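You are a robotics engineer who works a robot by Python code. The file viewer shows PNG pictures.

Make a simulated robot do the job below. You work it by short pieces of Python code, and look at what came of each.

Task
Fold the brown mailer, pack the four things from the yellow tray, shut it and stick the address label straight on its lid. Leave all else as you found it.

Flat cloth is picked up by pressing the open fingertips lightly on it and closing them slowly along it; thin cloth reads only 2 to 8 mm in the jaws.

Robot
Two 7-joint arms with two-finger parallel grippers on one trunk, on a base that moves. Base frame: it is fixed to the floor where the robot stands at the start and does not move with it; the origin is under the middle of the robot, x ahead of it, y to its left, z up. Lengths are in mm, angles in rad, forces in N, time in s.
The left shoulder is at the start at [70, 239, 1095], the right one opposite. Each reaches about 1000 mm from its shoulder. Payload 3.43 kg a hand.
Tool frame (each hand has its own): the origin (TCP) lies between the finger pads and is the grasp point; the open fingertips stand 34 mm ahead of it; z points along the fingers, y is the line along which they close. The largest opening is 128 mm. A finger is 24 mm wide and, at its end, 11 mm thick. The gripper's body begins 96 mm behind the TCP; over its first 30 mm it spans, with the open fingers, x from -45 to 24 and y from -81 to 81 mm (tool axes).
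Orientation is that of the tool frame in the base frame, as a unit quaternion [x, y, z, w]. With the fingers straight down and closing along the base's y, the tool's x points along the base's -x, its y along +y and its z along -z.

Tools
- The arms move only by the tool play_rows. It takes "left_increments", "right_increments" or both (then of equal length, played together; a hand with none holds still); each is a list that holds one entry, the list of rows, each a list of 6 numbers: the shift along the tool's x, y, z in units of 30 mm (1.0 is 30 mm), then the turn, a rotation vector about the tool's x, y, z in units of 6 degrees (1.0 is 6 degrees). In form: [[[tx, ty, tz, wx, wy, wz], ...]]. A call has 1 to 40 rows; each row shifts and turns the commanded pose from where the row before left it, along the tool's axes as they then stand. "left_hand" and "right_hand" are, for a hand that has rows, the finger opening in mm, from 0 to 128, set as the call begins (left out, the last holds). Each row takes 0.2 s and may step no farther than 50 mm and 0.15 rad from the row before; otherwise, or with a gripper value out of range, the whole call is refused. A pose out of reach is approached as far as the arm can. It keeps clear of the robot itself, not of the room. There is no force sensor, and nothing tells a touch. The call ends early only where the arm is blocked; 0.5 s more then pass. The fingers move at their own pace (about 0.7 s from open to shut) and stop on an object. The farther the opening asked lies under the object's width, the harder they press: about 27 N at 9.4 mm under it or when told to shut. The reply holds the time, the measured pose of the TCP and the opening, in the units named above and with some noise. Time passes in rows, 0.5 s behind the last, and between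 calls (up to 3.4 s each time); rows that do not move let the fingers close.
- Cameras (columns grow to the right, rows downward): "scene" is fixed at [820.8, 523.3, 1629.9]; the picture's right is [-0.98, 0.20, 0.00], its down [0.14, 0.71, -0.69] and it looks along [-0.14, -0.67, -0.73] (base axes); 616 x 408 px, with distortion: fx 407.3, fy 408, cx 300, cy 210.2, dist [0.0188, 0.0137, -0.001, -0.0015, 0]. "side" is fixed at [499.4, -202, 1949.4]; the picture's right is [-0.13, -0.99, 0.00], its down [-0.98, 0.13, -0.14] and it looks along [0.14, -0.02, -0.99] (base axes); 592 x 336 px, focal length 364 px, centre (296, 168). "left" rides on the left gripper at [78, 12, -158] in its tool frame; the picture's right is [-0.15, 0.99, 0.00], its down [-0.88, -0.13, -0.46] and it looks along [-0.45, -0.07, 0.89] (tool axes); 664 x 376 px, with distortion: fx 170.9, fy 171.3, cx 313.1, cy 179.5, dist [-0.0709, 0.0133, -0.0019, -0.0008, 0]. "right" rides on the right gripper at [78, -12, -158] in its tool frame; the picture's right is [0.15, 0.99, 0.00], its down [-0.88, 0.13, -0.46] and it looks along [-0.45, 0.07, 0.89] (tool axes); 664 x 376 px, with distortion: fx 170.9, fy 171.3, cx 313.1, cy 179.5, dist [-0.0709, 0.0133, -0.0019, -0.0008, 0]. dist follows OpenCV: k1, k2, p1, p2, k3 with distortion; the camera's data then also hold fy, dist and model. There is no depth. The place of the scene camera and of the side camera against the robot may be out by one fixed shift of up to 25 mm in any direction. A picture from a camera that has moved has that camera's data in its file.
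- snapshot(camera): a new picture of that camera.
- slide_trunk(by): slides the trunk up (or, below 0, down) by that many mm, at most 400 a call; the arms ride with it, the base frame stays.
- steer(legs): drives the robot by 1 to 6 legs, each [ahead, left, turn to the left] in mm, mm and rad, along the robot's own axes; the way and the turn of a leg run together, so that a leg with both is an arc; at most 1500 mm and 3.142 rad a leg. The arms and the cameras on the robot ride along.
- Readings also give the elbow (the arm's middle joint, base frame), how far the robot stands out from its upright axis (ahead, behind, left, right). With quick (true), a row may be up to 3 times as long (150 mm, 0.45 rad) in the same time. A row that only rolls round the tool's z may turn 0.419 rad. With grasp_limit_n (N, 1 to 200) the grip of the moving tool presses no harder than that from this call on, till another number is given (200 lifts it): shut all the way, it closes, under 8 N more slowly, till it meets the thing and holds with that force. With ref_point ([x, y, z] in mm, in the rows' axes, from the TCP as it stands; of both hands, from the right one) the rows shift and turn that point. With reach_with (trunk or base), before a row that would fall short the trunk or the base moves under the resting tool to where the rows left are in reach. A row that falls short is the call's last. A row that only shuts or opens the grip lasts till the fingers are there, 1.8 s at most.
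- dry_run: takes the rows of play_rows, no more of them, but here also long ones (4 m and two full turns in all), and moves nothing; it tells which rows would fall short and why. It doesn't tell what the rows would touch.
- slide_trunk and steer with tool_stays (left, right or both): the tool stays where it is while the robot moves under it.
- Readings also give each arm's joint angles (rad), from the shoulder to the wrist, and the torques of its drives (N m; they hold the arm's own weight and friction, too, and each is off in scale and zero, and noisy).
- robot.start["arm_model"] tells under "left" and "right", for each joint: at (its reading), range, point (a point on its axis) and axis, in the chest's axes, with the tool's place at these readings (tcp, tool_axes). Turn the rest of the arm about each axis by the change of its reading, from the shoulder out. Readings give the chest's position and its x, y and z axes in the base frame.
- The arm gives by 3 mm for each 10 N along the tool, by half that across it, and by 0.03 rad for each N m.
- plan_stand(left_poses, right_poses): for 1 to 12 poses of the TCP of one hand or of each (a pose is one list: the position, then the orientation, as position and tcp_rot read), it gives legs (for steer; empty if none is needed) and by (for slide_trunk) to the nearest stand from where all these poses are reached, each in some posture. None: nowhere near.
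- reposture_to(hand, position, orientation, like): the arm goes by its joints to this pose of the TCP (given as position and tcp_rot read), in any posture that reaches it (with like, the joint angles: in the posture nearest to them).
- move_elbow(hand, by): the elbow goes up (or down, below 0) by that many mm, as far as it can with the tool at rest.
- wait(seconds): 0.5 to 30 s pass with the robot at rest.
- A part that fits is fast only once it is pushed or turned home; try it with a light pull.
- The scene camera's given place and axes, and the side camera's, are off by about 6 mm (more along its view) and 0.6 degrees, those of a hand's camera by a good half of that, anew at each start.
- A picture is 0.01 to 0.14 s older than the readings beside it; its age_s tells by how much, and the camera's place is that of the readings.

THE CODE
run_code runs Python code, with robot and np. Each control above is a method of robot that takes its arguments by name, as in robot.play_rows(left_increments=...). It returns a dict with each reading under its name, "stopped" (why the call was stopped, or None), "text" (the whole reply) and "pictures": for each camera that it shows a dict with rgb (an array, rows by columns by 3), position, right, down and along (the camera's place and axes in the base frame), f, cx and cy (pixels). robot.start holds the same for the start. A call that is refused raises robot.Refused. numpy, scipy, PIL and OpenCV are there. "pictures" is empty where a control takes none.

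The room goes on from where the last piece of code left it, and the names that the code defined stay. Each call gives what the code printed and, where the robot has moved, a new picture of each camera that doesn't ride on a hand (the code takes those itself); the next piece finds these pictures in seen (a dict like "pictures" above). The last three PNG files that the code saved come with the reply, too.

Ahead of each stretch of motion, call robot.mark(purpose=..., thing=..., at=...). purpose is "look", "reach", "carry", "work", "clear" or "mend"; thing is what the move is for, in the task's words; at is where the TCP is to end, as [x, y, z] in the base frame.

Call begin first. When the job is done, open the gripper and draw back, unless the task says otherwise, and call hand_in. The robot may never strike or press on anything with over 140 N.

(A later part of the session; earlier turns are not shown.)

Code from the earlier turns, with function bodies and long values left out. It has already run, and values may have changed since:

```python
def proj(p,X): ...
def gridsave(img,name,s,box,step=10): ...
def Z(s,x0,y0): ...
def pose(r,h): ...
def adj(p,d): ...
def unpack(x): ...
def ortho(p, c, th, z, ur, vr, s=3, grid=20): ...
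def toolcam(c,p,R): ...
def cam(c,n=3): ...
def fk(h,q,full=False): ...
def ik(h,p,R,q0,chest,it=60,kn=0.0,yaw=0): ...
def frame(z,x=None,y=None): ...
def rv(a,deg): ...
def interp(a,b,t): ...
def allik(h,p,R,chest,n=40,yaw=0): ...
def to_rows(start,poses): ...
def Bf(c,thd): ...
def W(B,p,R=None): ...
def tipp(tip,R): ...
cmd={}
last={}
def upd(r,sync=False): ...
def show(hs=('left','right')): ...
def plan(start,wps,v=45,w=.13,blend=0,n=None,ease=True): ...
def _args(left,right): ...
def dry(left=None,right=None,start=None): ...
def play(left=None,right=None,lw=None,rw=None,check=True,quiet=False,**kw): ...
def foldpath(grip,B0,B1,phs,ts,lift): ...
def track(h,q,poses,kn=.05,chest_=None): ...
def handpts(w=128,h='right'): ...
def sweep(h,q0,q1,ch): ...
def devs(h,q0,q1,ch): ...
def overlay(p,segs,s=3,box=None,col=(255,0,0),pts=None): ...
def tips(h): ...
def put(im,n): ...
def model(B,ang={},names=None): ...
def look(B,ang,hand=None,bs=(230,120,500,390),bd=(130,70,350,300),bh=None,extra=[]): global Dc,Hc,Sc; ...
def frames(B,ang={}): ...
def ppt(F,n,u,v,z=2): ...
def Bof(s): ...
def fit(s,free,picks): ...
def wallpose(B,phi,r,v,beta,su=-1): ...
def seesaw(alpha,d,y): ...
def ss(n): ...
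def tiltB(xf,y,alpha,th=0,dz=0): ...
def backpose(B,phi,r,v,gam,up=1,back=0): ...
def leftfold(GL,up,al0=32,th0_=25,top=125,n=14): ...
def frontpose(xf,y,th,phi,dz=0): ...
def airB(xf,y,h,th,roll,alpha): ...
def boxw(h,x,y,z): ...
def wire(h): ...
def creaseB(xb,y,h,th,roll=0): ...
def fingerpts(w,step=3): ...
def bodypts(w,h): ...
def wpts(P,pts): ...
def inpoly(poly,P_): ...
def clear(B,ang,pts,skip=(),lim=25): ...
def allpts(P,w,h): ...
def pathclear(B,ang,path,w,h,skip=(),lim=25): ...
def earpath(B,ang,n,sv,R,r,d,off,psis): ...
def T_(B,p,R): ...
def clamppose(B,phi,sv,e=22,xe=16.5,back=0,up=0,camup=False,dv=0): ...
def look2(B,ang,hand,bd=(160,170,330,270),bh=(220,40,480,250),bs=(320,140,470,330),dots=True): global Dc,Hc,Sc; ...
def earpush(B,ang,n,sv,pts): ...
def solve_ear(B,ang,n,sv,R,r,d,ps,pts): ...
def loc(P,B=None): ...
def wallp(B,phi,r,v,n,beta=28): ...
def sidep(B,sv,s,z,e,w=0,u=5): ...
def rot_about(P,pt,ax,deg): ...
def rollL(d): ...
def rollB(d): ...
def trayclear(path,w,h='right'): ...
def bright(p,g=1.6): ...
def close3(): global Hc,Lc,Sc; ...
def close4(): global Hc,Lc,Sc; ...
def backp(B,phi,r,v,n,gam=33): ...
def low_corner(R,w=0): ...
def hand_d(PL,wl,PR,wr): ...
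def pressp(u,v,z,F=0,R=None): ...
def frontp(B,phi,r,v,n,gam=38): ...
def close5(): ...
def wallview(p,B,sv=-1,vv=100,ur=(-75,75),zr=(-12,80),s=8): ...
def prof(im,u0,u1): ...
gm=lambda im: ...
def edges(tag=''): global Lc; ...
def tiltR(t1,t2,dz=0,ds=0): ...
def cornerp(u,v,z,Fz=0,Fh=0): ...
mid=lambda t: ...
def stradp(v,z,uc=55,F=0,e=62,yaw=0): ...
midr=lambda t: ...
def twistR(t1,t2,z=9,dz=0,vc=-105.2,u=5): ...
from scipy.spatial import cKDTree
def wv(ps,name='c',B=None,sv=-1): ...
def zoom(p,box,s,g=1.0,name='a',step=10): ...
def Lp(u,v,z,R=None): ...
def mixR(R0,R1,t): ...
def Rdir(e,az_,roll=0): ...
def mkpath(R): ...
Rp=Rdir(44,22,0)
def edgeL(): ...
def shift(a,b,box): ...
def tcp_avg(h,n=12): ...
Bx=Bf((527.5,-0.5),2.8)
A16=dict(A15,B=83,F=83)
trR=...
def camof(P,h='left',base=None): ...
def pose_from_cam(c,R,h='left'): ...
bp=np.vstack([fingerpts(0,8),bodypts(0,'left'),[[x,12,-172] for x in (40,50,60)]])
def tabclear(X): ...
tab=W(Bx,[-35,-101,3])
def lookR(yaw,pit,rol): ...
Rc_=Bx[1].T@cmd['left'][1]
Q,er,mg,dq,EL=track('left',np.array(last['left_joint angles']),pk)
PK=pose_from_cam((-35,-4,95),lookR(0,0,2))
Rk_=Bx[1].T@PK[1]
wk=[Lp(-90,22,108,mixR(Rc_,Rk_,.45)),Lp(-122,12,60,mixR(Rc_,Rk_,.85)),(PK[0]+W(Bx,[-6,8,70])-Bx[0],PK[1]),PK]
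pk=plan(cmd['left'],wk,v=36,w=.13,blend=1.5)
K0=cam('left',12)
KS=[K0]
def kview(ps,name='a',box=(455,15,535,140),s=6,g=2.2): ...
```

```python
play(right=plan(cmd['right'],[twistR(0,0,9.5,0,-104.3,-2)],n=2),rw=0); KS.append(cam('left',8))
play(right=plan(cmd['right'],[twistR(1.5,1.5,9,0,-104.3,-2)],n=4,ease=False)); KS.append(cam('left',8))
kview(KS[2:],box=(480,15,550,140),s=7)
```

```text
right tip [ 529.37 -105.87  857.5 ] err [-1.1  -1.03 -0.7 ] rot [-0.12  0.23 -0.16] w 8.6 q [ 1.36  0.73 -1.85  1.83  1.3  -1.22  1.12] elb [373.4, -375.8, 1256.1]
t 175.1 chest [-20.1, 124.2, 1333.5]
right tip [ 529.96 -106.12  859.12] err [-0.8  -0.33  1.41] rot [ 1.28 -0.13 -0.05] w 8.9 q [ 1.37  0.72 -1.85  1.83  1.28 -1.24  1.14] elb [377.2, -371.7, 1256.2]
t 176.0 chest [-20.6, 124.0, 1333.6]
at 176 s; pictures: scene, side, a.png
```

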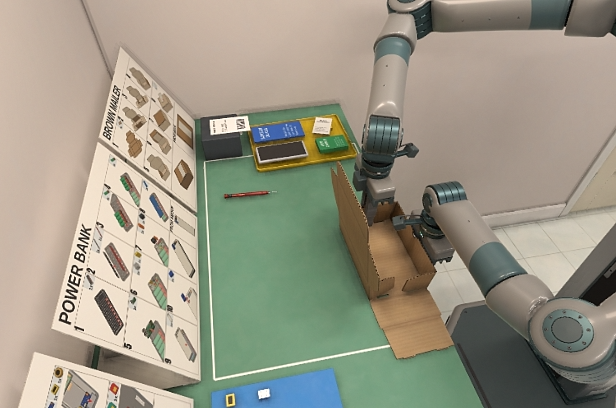

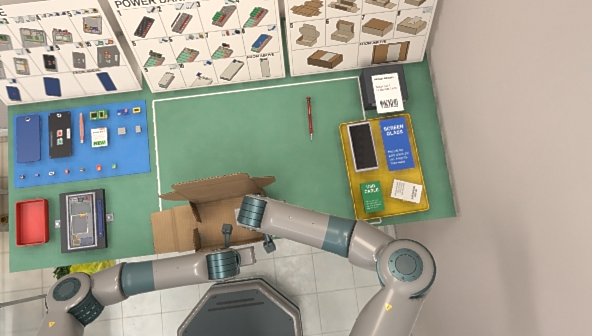

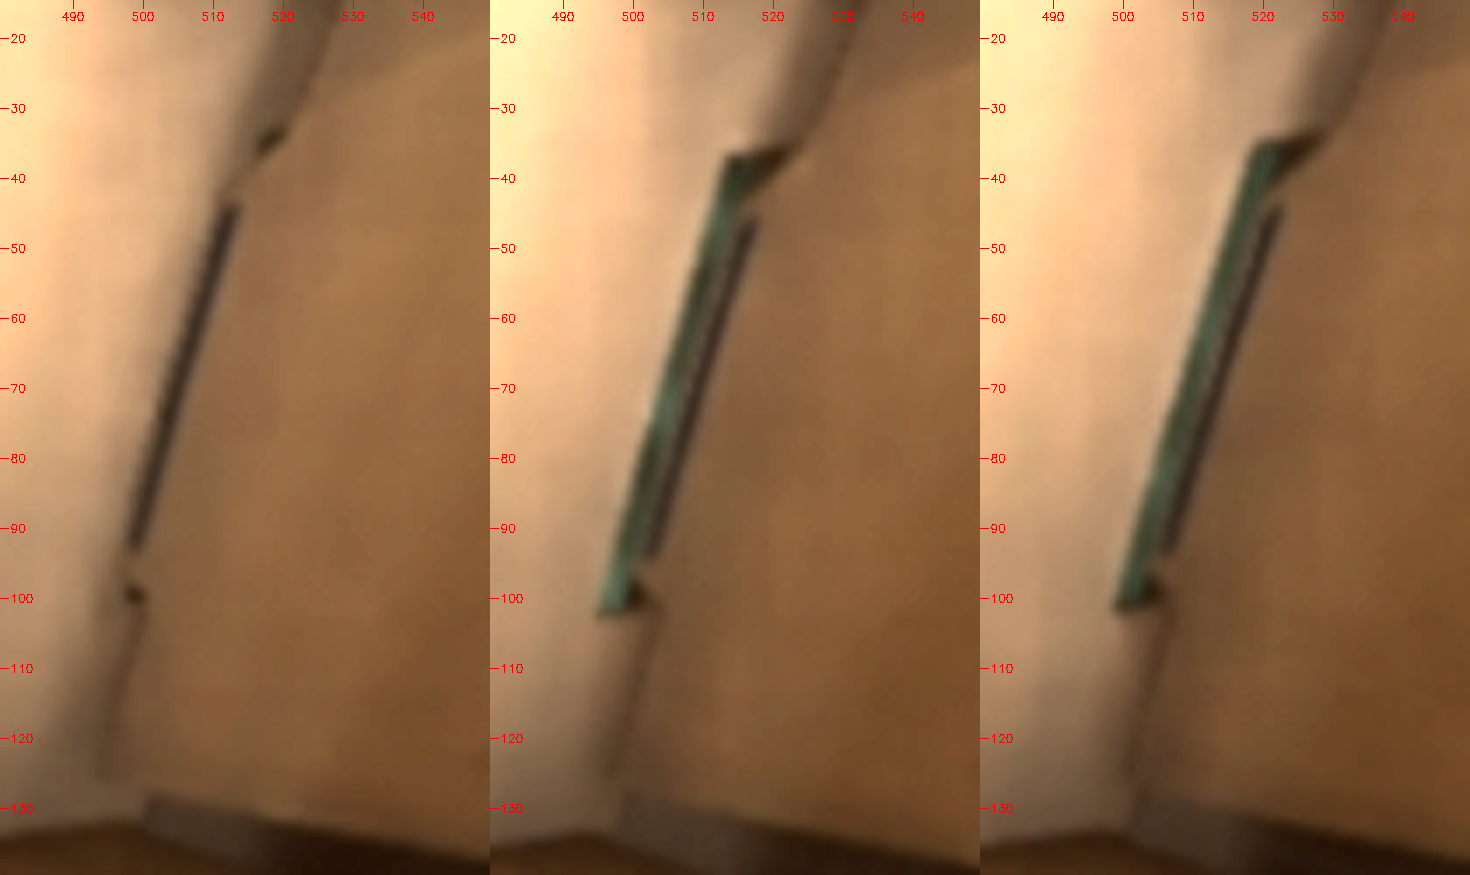

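```python
Kb=KS[-1]
Sc=cam('scene'); Dc=cam('side'); Rc=cam('right',6)
put(overlay(Sc,list(model(Bx,A16).values()),5,(300,140,470,380)),'a')
q0=np.array(last['left_joint angles']); Rk_=Bx[1].T@cmd['left'][1]
def earpt(B_,d=30,e=100):
    F=frames(Bx,dict(A16,B=B_,eBL=e)); r=60.5-2*d/36.5
    return Bx[1].T@(ppt(F,'eBL',66.5+r,105.5+d,1.5)-Bx[0])
print(earpt(83),earpt(91))
PRm=pose(last,'right'); trR=cKDTree(allpts(PRm,9,'right'))
pa=plan(cmd['left'],[(cmd['left'][0]+[-8,0,60],cmd['left'][1]),Lp(-112,-30,20,mixR(Rk_,Rp,.55)),Lp(-100,-62,42),Lp(-92,-66,44)],v=36,w=.13,blend=1.5)
for p in pa:
    X=wpts(p,bp); print(loc(p),round(tabclear(X)),round(trR.query(X)[0].min()),clear(Bx,A16,X,lim=20))
for e,az_ in[(60,45),(60,60),(65,70),(55,45),(50,40),(70,80)]:
    Re=Rdir(e,az_,0); c=earpt(83)
    Pe=T_(Bx,c+12*Re[:,0],Re); c2=earpt(91); Pe2=T_(Bx,c2+12*Re[:,0],Re)
    pb=plan(pa[-1],[Lp(-80,-66,44),Lp(-90,-58,60),Lp(-84,-40,92),(Pe[0]+[-10,-10,25],Pe[1]),Pe,Pe2],v=36,w=.13,blend=1)
    pc=plan(pb[-1],[(Pe2[0]+[-5,0,25],Pe2[1]),pressp(-45,-85,90),pressp(-45,-103,70)],v=36,w=.13,blend=1)
    Q,er,mg,dq,EL=track('left',q0,pa+pb+pc)
    print(e,az_,round(mg,2),np.round(Q[len(pa)+len(pb)-1],2),clear(Bx,dict(A16,B=91,F=90),wpts(Pe2,bp),lim=30),dry(left=pa+pb+pc)[:100])
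```

```text
[ 44.33 100.39  63.62] [ 35.92 100.39  59.93]
[-111.     2.8  -79.9] 23 23 {'F': 15.1}
[-114.     3.   -57.4] 26 23 {'F': 18.3}
[-116.6    0.4  -27.4] 29 17 {}
[-115.4   -4.6  -18.9] 27 18 {}
[-114.3   -9.8  -11. ] 25 25 {}
[-113.3  -15.1   -2.9] 23 41 {}
[-112.6  -20.5    5.4] 23 52 {}
[-112.2  -26.    13.8] 26 57 {}
[-110.9  -31.8   20.8] 31 57 {}
[-108.3  -38.1   25.3] 34 60 {}
[-105.8  -44.4   29.5] 34 66 {'F': 19.8}
[-103.5  -50.6   33.8] 34 74 {'F': 17.4}
[-101.5  -56.8   38.2] 35 77 {'F': 15.4}
[-98.6 -61.7  41.6] 36 73 {'F': 12.5}
[-92. -66.  44.] 36 65 {'F': 5.9}
60 45 0.08 [ 1.17  0.44 -1.59  1.93 -2.37  1.16  0.86] {'B': 10.2, 'eBL': 0.1, 'lid': 6.9, 'dL': 7.5} every row is in reach
60 60 0.08 [ 1.14  0.38 -1.58  1.95 -2.47  1.33  1.16] {'B': 9.5, 'eBL': 0.1, 'lid': 6.6, 'dL': 5.9} every row is in reach
65 70 0.08 [ 1.19  0.32 -1.6   1.89 -2.38  1.42  1.32] {'B': 7.6, 'eBL': 0.1, 'lid': 7.3, 'tuck': 22.9, 'dL': 5.2} every row is in reach
55 45 0.08 [ 1.1   0.48 -1.55  1.98 -2.48  1.13  0.87] {'B': 12.0, 'eBL': 0.1, 'lid': 7.6, 'dL': 8.0} every row is in reach
50 40 0.08 [ 1.04  0.53 -1.52  2.   -2.53  1.02  0.77] {'B': 14.0, 'eBL': 0.1, 'lid': 9.1, 'dL': 9.6} every row is in reach
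70 80 0.08 [ 1.23  0.27 -1.61  1.81 -2.27  1.48  1.45] {'B': 6.7, 'eBL': 0.1, 'lid': 7.2, 'tuck': 11.6, 'dL': 5.4} every row is in reach
at 176 s; pictures: scene, side, a.png
```

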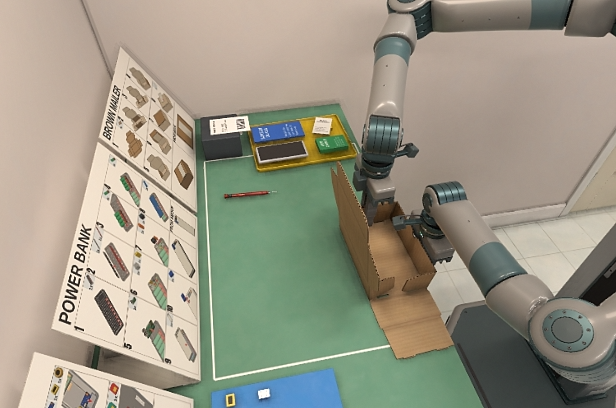

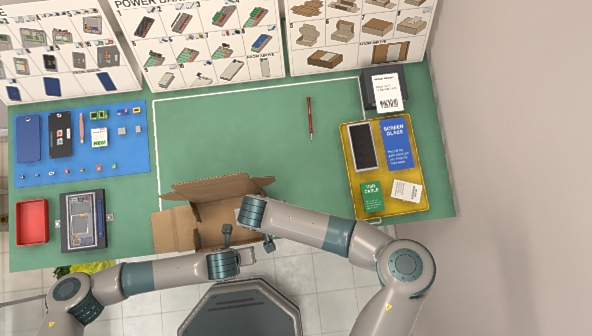

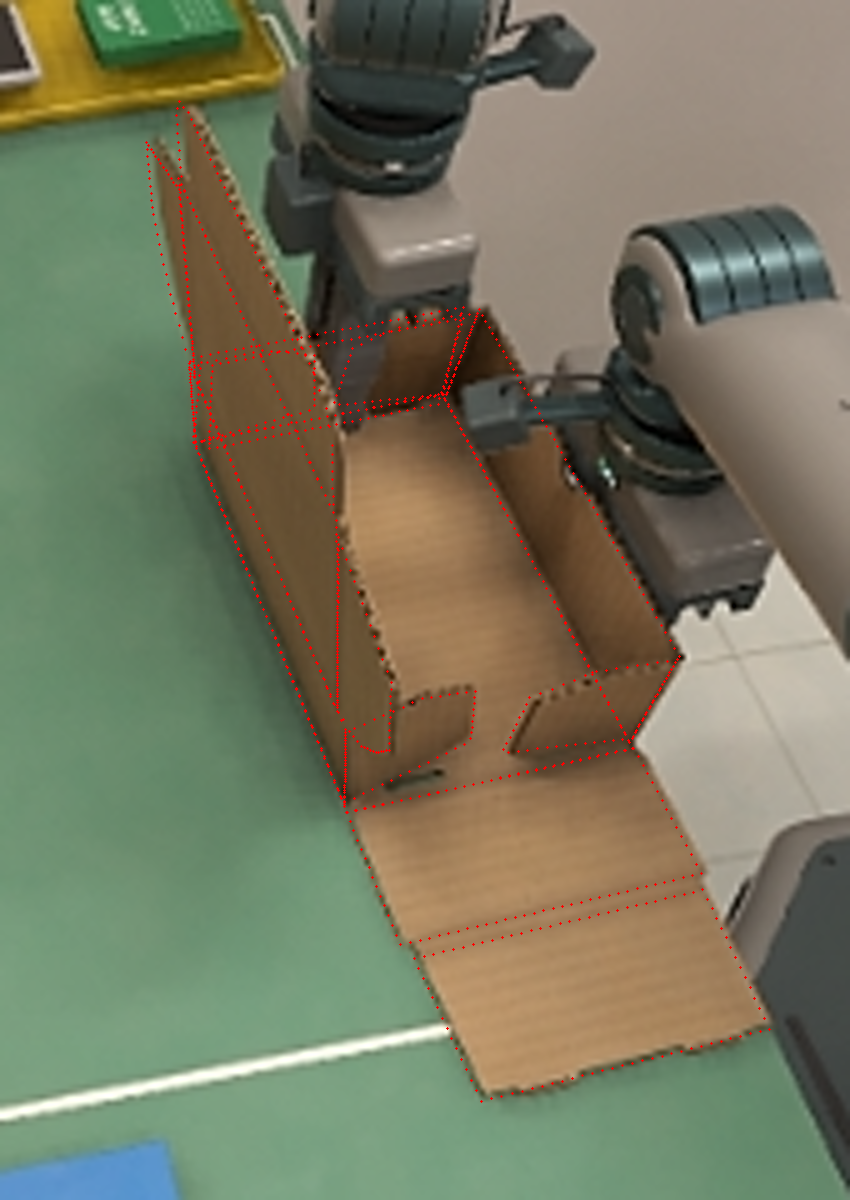

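```python
robot.mark(purpose='work',thing='right inner wall of the mailer',at=list(map(float,twistR(1.2,0,7,0,-104.3,-2)[0])))
play(right=plan(cmd['right'],[twistR(1.2,0.8,7,-13.5,-104.3,-2)],n=5,ease=False)); KS.append(cam('left',8))
kview(KS[3:],box=(480,15,550,140),s=7)
```

```text
right tip [ 531.68 -106.34  854.5 ] err [ 1.   -1.23 12.31] rot [ 1.43 -0.03  0.07] w 8.4 q [ 1.37  0.72 -1.86  1.81  1.3  -1.21  1.11] elb [375.0, -370.9, 1255.5]
t 177.4 chest [-25.8, 123.2, 1332.3]
at 177 s; pictures: scene, side, a.png
```

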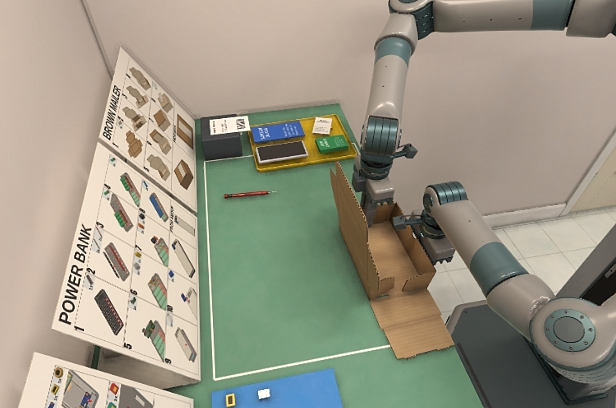

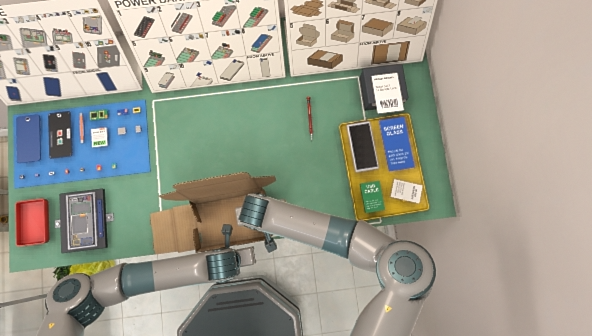

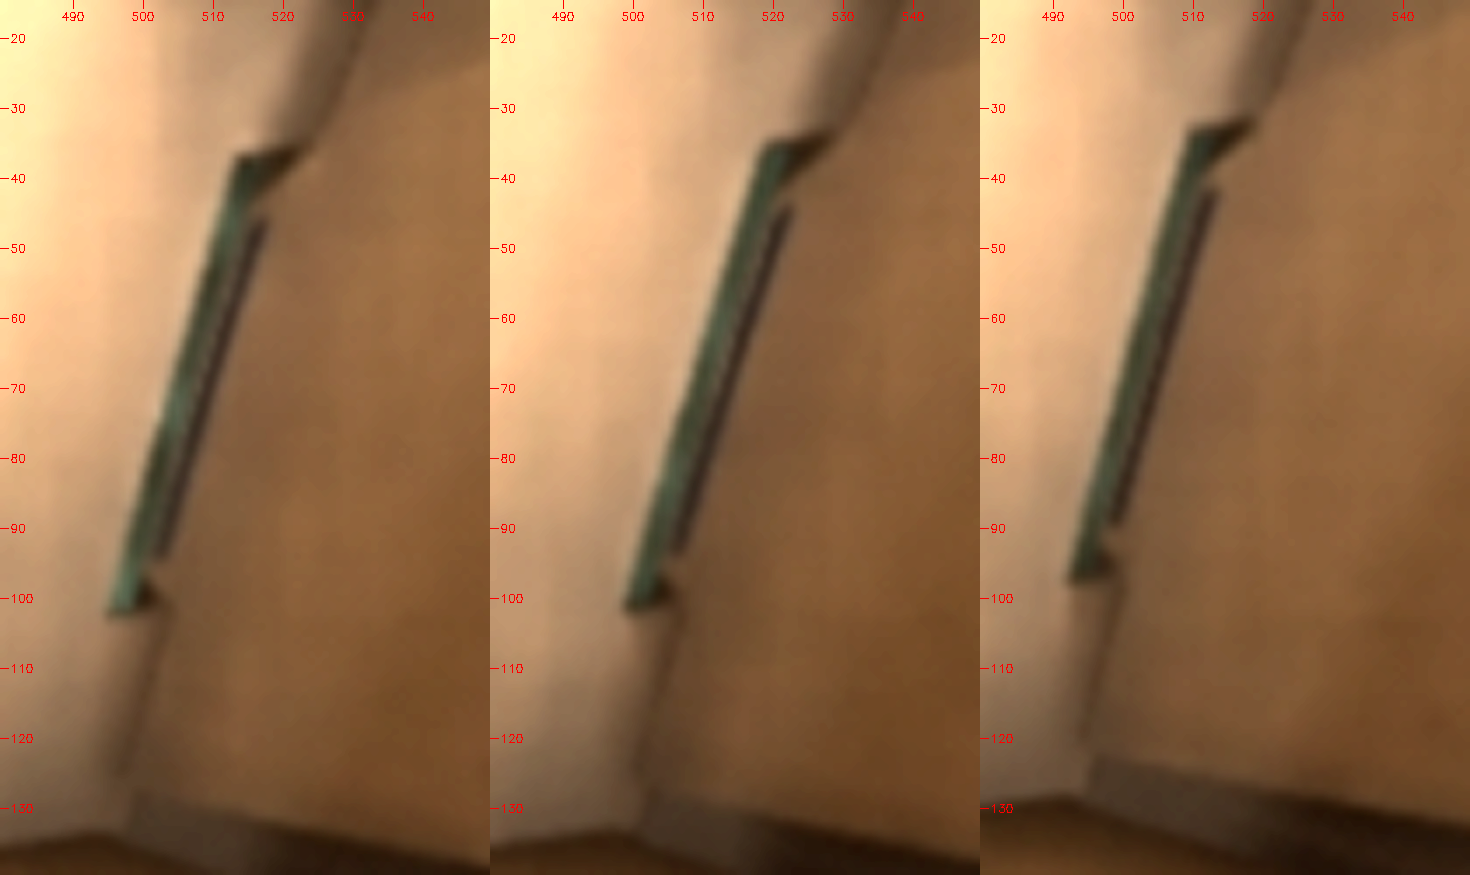

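```python
def offL(P): return (P[0]+[0,-2.3,-.5],P[1])
Bx=Bf((528,-0.5),2.6)
pa=plan(cmd['left'],[(cmd['left'][0]+[-8,0,60],cmd['left'][1]),Lp(-112,-30,20,mixR(Rk_,Rp,.55)),Lp(-100,-62,42),Lp(-92,-66,44)],v=36,w=.13,blend=1.5)
pa+=plan(pa[-1],[Lp(-78,-66,44)],v=5,ease=False)
robot.mark(purpose='mend',thing='front wall of the mailer',at=list(map(float,pa[-1][0])))
play(left=pa,right=plan(cmd['right'],[twistR(.6,.6,6,-11,-104.5,-1.5)],n=len(pa)))
look(Bx,dict(A16,F=90),'right',bh=(250,60,500,260))
```

```text
left tip [447.95 -68.28 891.98] err [-4.79  1.83 -0.72] rot [-0.04  0.11 -0.72] w 0.1 q [ 1.14  0.24 -1.84  1.97 -2.75  0.85  0.96] elb [425.7, 436.9, 1148.2]
right tip [ 530.81 -104.57  854.1 ] err [-0.64  0.66 10.4 ] rot [ 0.75 -0.3   0.15] w 8.4 q [ 1.36  0.72 -1.86  1.81  1.29 -1.2   1.11] elb [376.1, -375.3, 1257.6]
t 181.6 chest [-24.4, 125.3, 1334.1]
at 182 s; pictures: scene, side, a.png, b.png, c.png
```

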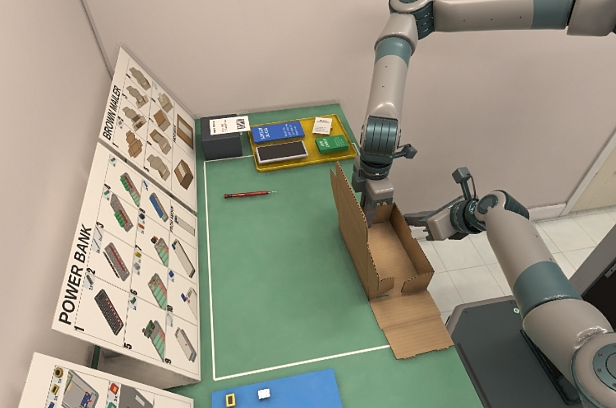

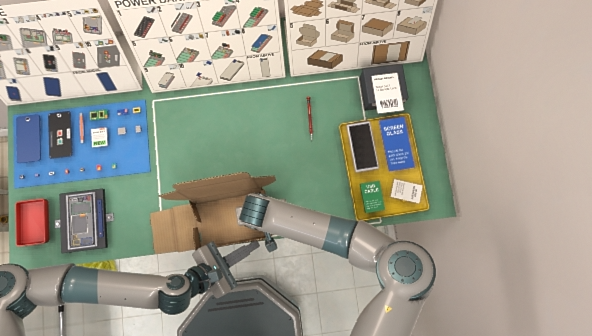

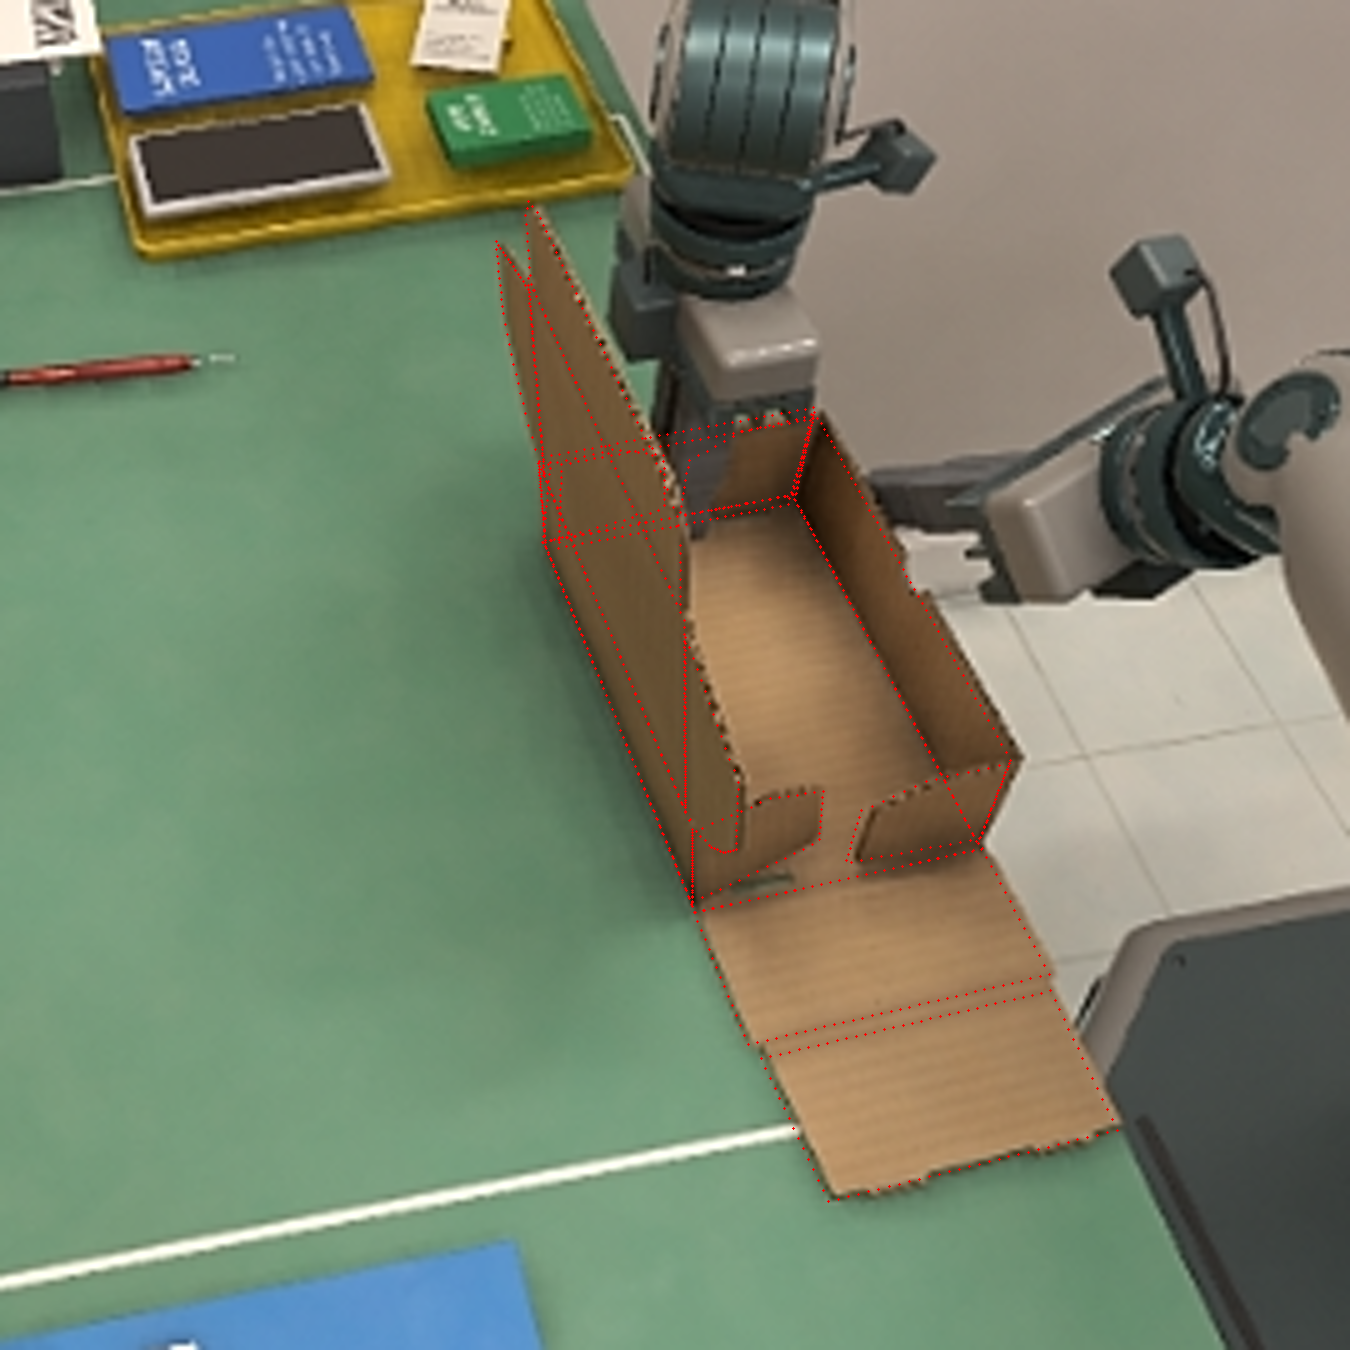

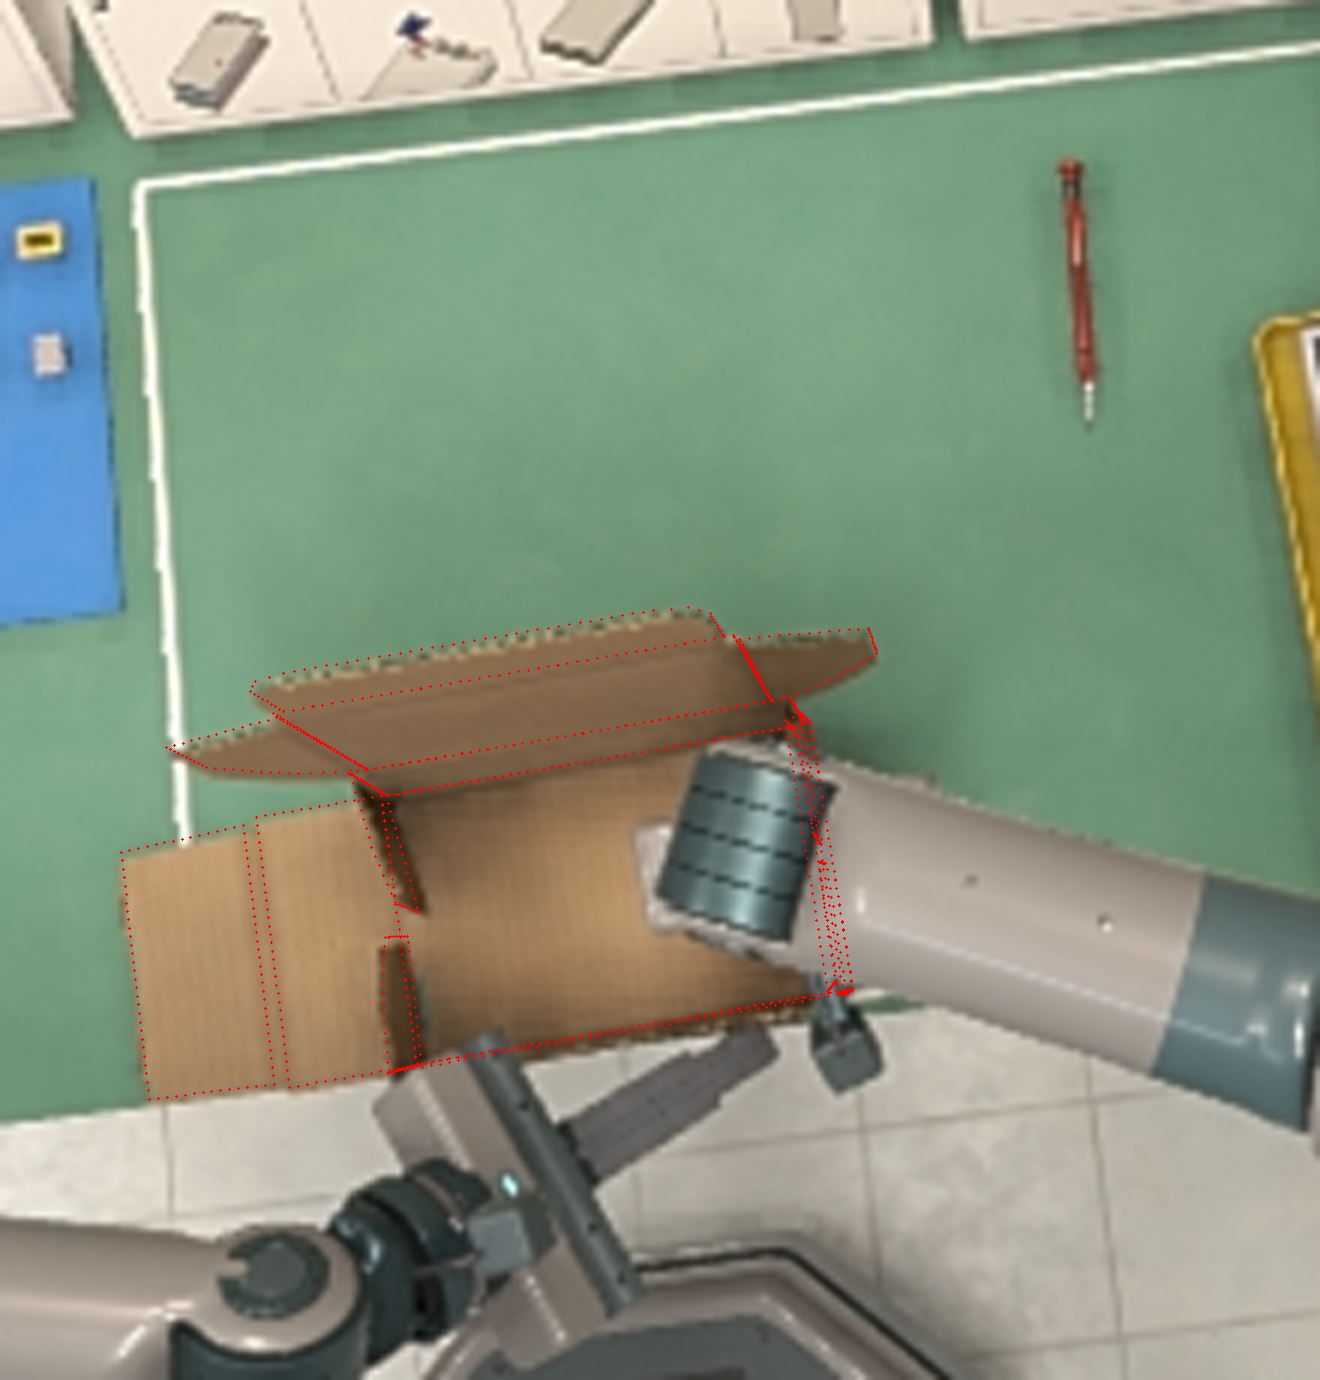

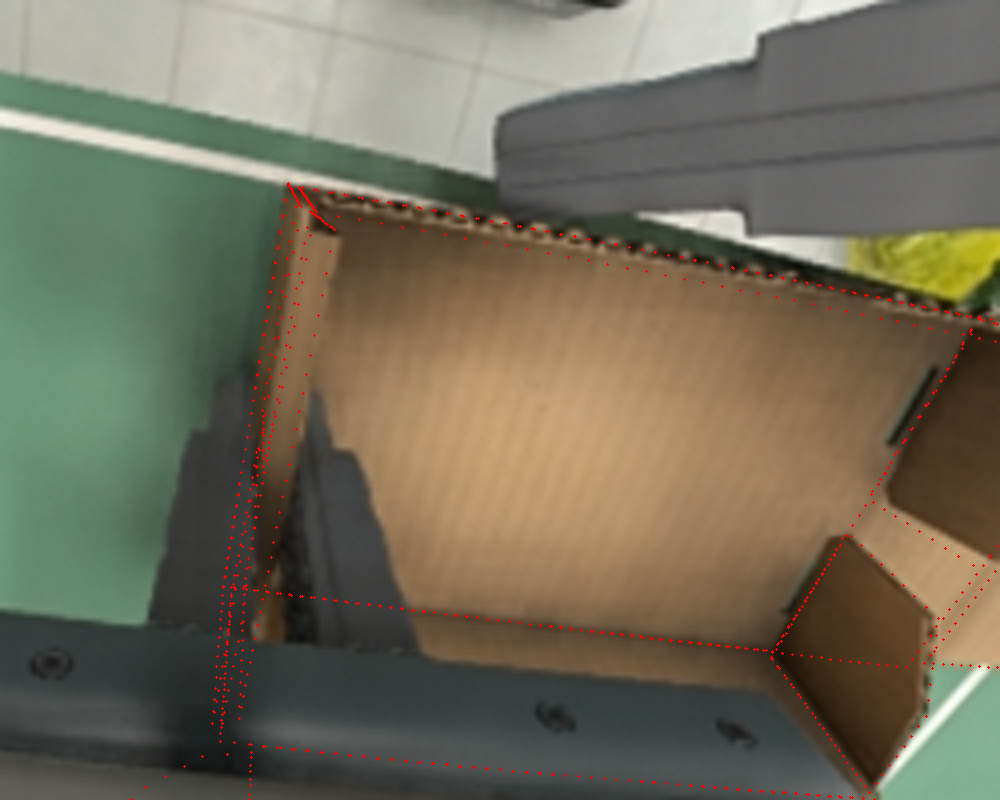

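```python
Bx=Bf((527.4,-0.5),2.7); Re=Rdir(50,40,0)
c1=earpt(83,33); c2=earpt(90.5,33)
Pe=offL(T_(Bx,c1+12*Re[:,0],Re)); hE=Re[:,2]*[1,1,0]; hE/=np.linalg.norm(hE)
def earp(c,Fz=0,Fu=0):
    F=np.array([-Fu,0,-Fz]); d=.15*F+.15*(F@Re[:,2])*Re[:,2]
    return offL(T_(Bx,c+12*Re[:,0]+d,Re))
pb=plan(cmd['left'],[Lp(-90,-62,54),Lp(-84,-42,92),(Pe[0]+[-18,-22,26],Pe[1]),(Pe[0]+[0,0,6],Pe[1])],v=36,w=.13,blend=1)
pb+=plan(pb[-1],[earp(c1,12,0),earp(c2,20,8)],v=4,ease=False)
A17=dict(A16,F=89)
print([clear(Bx,A17,wpts(p,bp),lim=10) for p in pb])
robot.mark(purpose='mend',thing='back wall of the mailer',at=list(map(float,earp(c2)[0])))
play(left=pb)
look(Bx,dict(A17,B=90),'right',bh=(250,60,520,280))
```

```text
[{'F': 4.2}, {}, {}, {}, {}, {}, {}, {}, {'eBL': 5.8}, {'eBL': 2.0}, {'eBL': 0.1}, {'eBL': 0.1}, {'eBL': 0.5}, {'eBL': 0.1}]
left tip [563.15  91.48 916.34] err [0.77 0.67 4.52] rot [-0.12 -0.97 -0.02] w 0.1 q [ 1.25  0.52 -1.78  2.01 -2.6   0.9   1.  ] elb [408.8, 547.8, 1205.8]
t 184.9 chest [-24.1, 125.2, 1333.5]
at 185 s; pictures: scene, side, a.png, b.png, c.png
```

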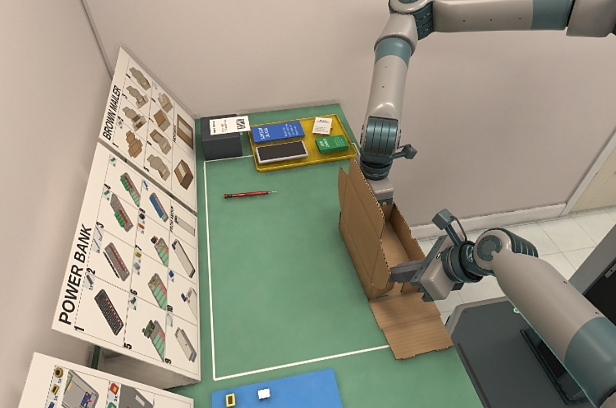

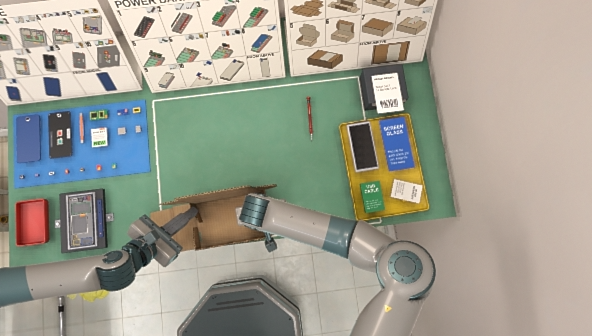

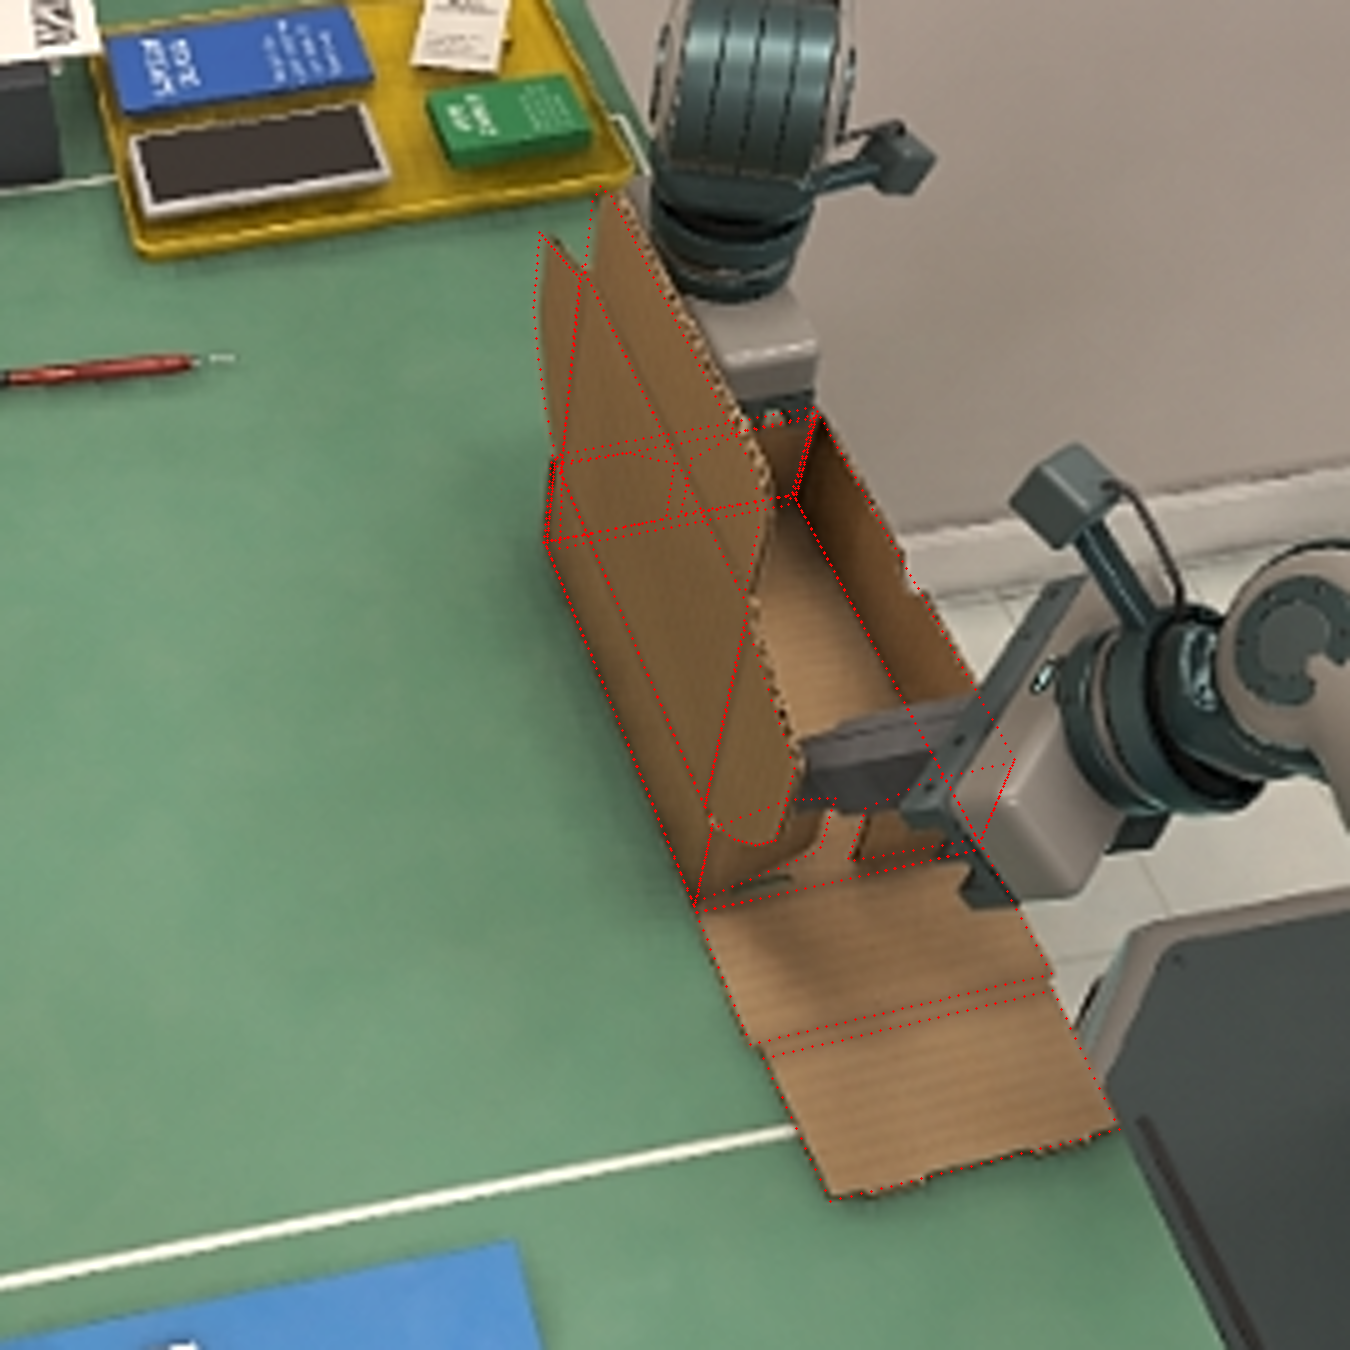

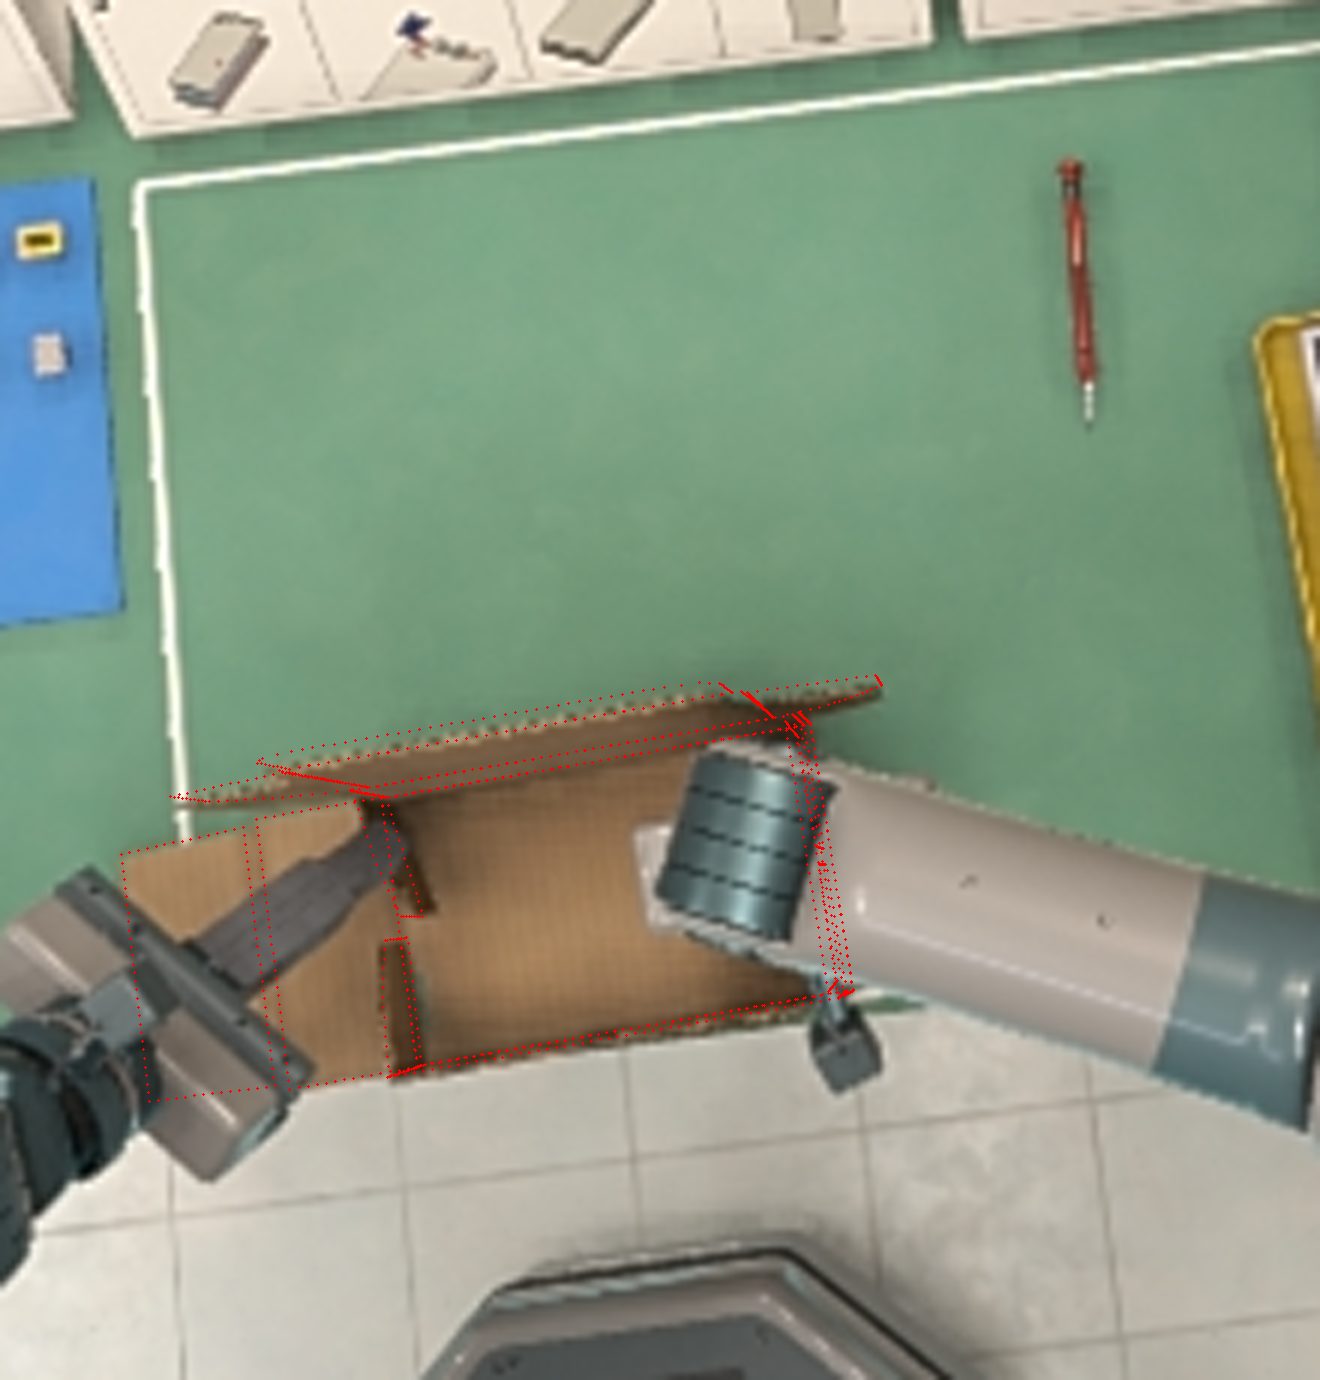

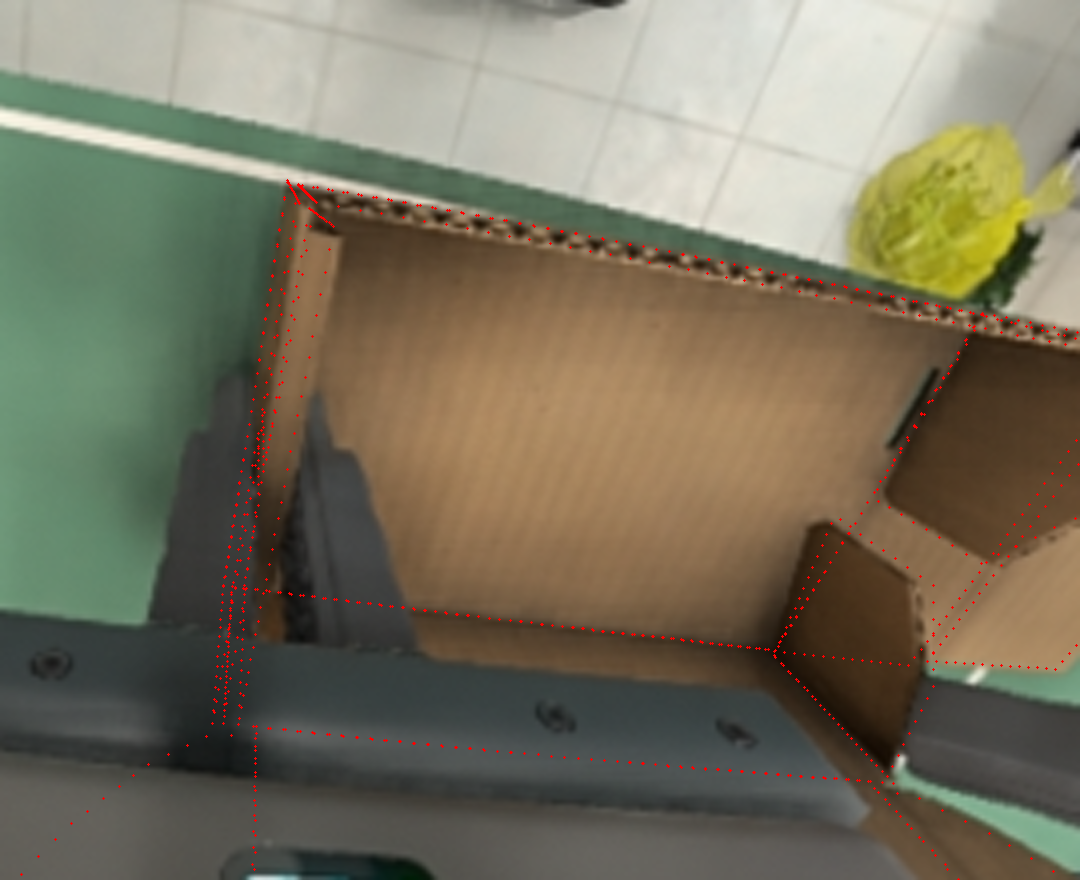

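```python
robot.mark(purpose='work',thing='top of the right inner wall',at=list(map(float,pressp(-45,-101,66)[0])))
play(right=plan(cmd['right'],[twistR(1.6,2.6,6,-11,-104.5,-1.5)],n=3,ease=False))
def pr(F,z=68.3): return offL(pressp(-44,-101.8,z,F))
Pn=earp(c2)
pc=plan(cmd['left'],[(Pn[0]+[-3,0,14],Pn[1]),(Pn[0]+[-25,-25,30],Pn[1]),pressp(-44,-80,90),pr(0,76),pr(0,71)],v=36,w=.13,blend=1)
pc+=plan(pc[-1],[pr(14)],n=2,ease=False)
A17=dict(A16,F=90,B=91,eBL=104)
print([clear(Bx,A17,wpts(p,bp),lim=10) for p in pc]); print(min(hand_d(p,0,pose(last,'right'),10)[0] for p in pc))
play(left=pc); print(edgeL())
Rq0=cam('right',10); Sq0=cam('scene',6); Hq0=cam('left',6)
put(overlay(Sq0,list(model(Bx,A17).values()),5,(300,140,470,380)),'a'); zoom(Rq0,(290,80,390,200),7,1.5,'b');
```

```text
right tip [ 532.42 -106.04  853.31] err [ 1.38 -0.35  9.61] rot [ 2.94 -0.18 -0.05] w 9.1 q [ 1.36  0.72 -1.86  1.81  1.28 -1.22  1.13] elb [379.1, -372.5, 1248.8]
t 185.9 chest [-24.0, 124.7, 1333.4]
[{'eBL': 6.5}, {}, {}, {}, {}, {}, {}, {}, {'eFR': 9.4, 'oR': 5.9, 'iR': 5.9}, {'eFR': 6.5, 'oR': 3.0, 'iR': 3.2}, {'eFR': 3.9, 'oR': 0.7, 'iR': 0.6}]
8.9
left tip [ 491.59 -113.41  926.09] err [-0.65  1.77  3.96] rot [-0.05 -0.51 -0.37] w 0.1 q [ 1.22  0.14 -1.8   1.84 -2.62  0.82  0.93] elb [446.4, 391.6, 1182.5]
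t 188.4 chest [-22.9, 124.1, 1334.9]
[ -44.2 -103.4   68.8]
at 188 s; pictures: scene, side, a.png, b.png
```

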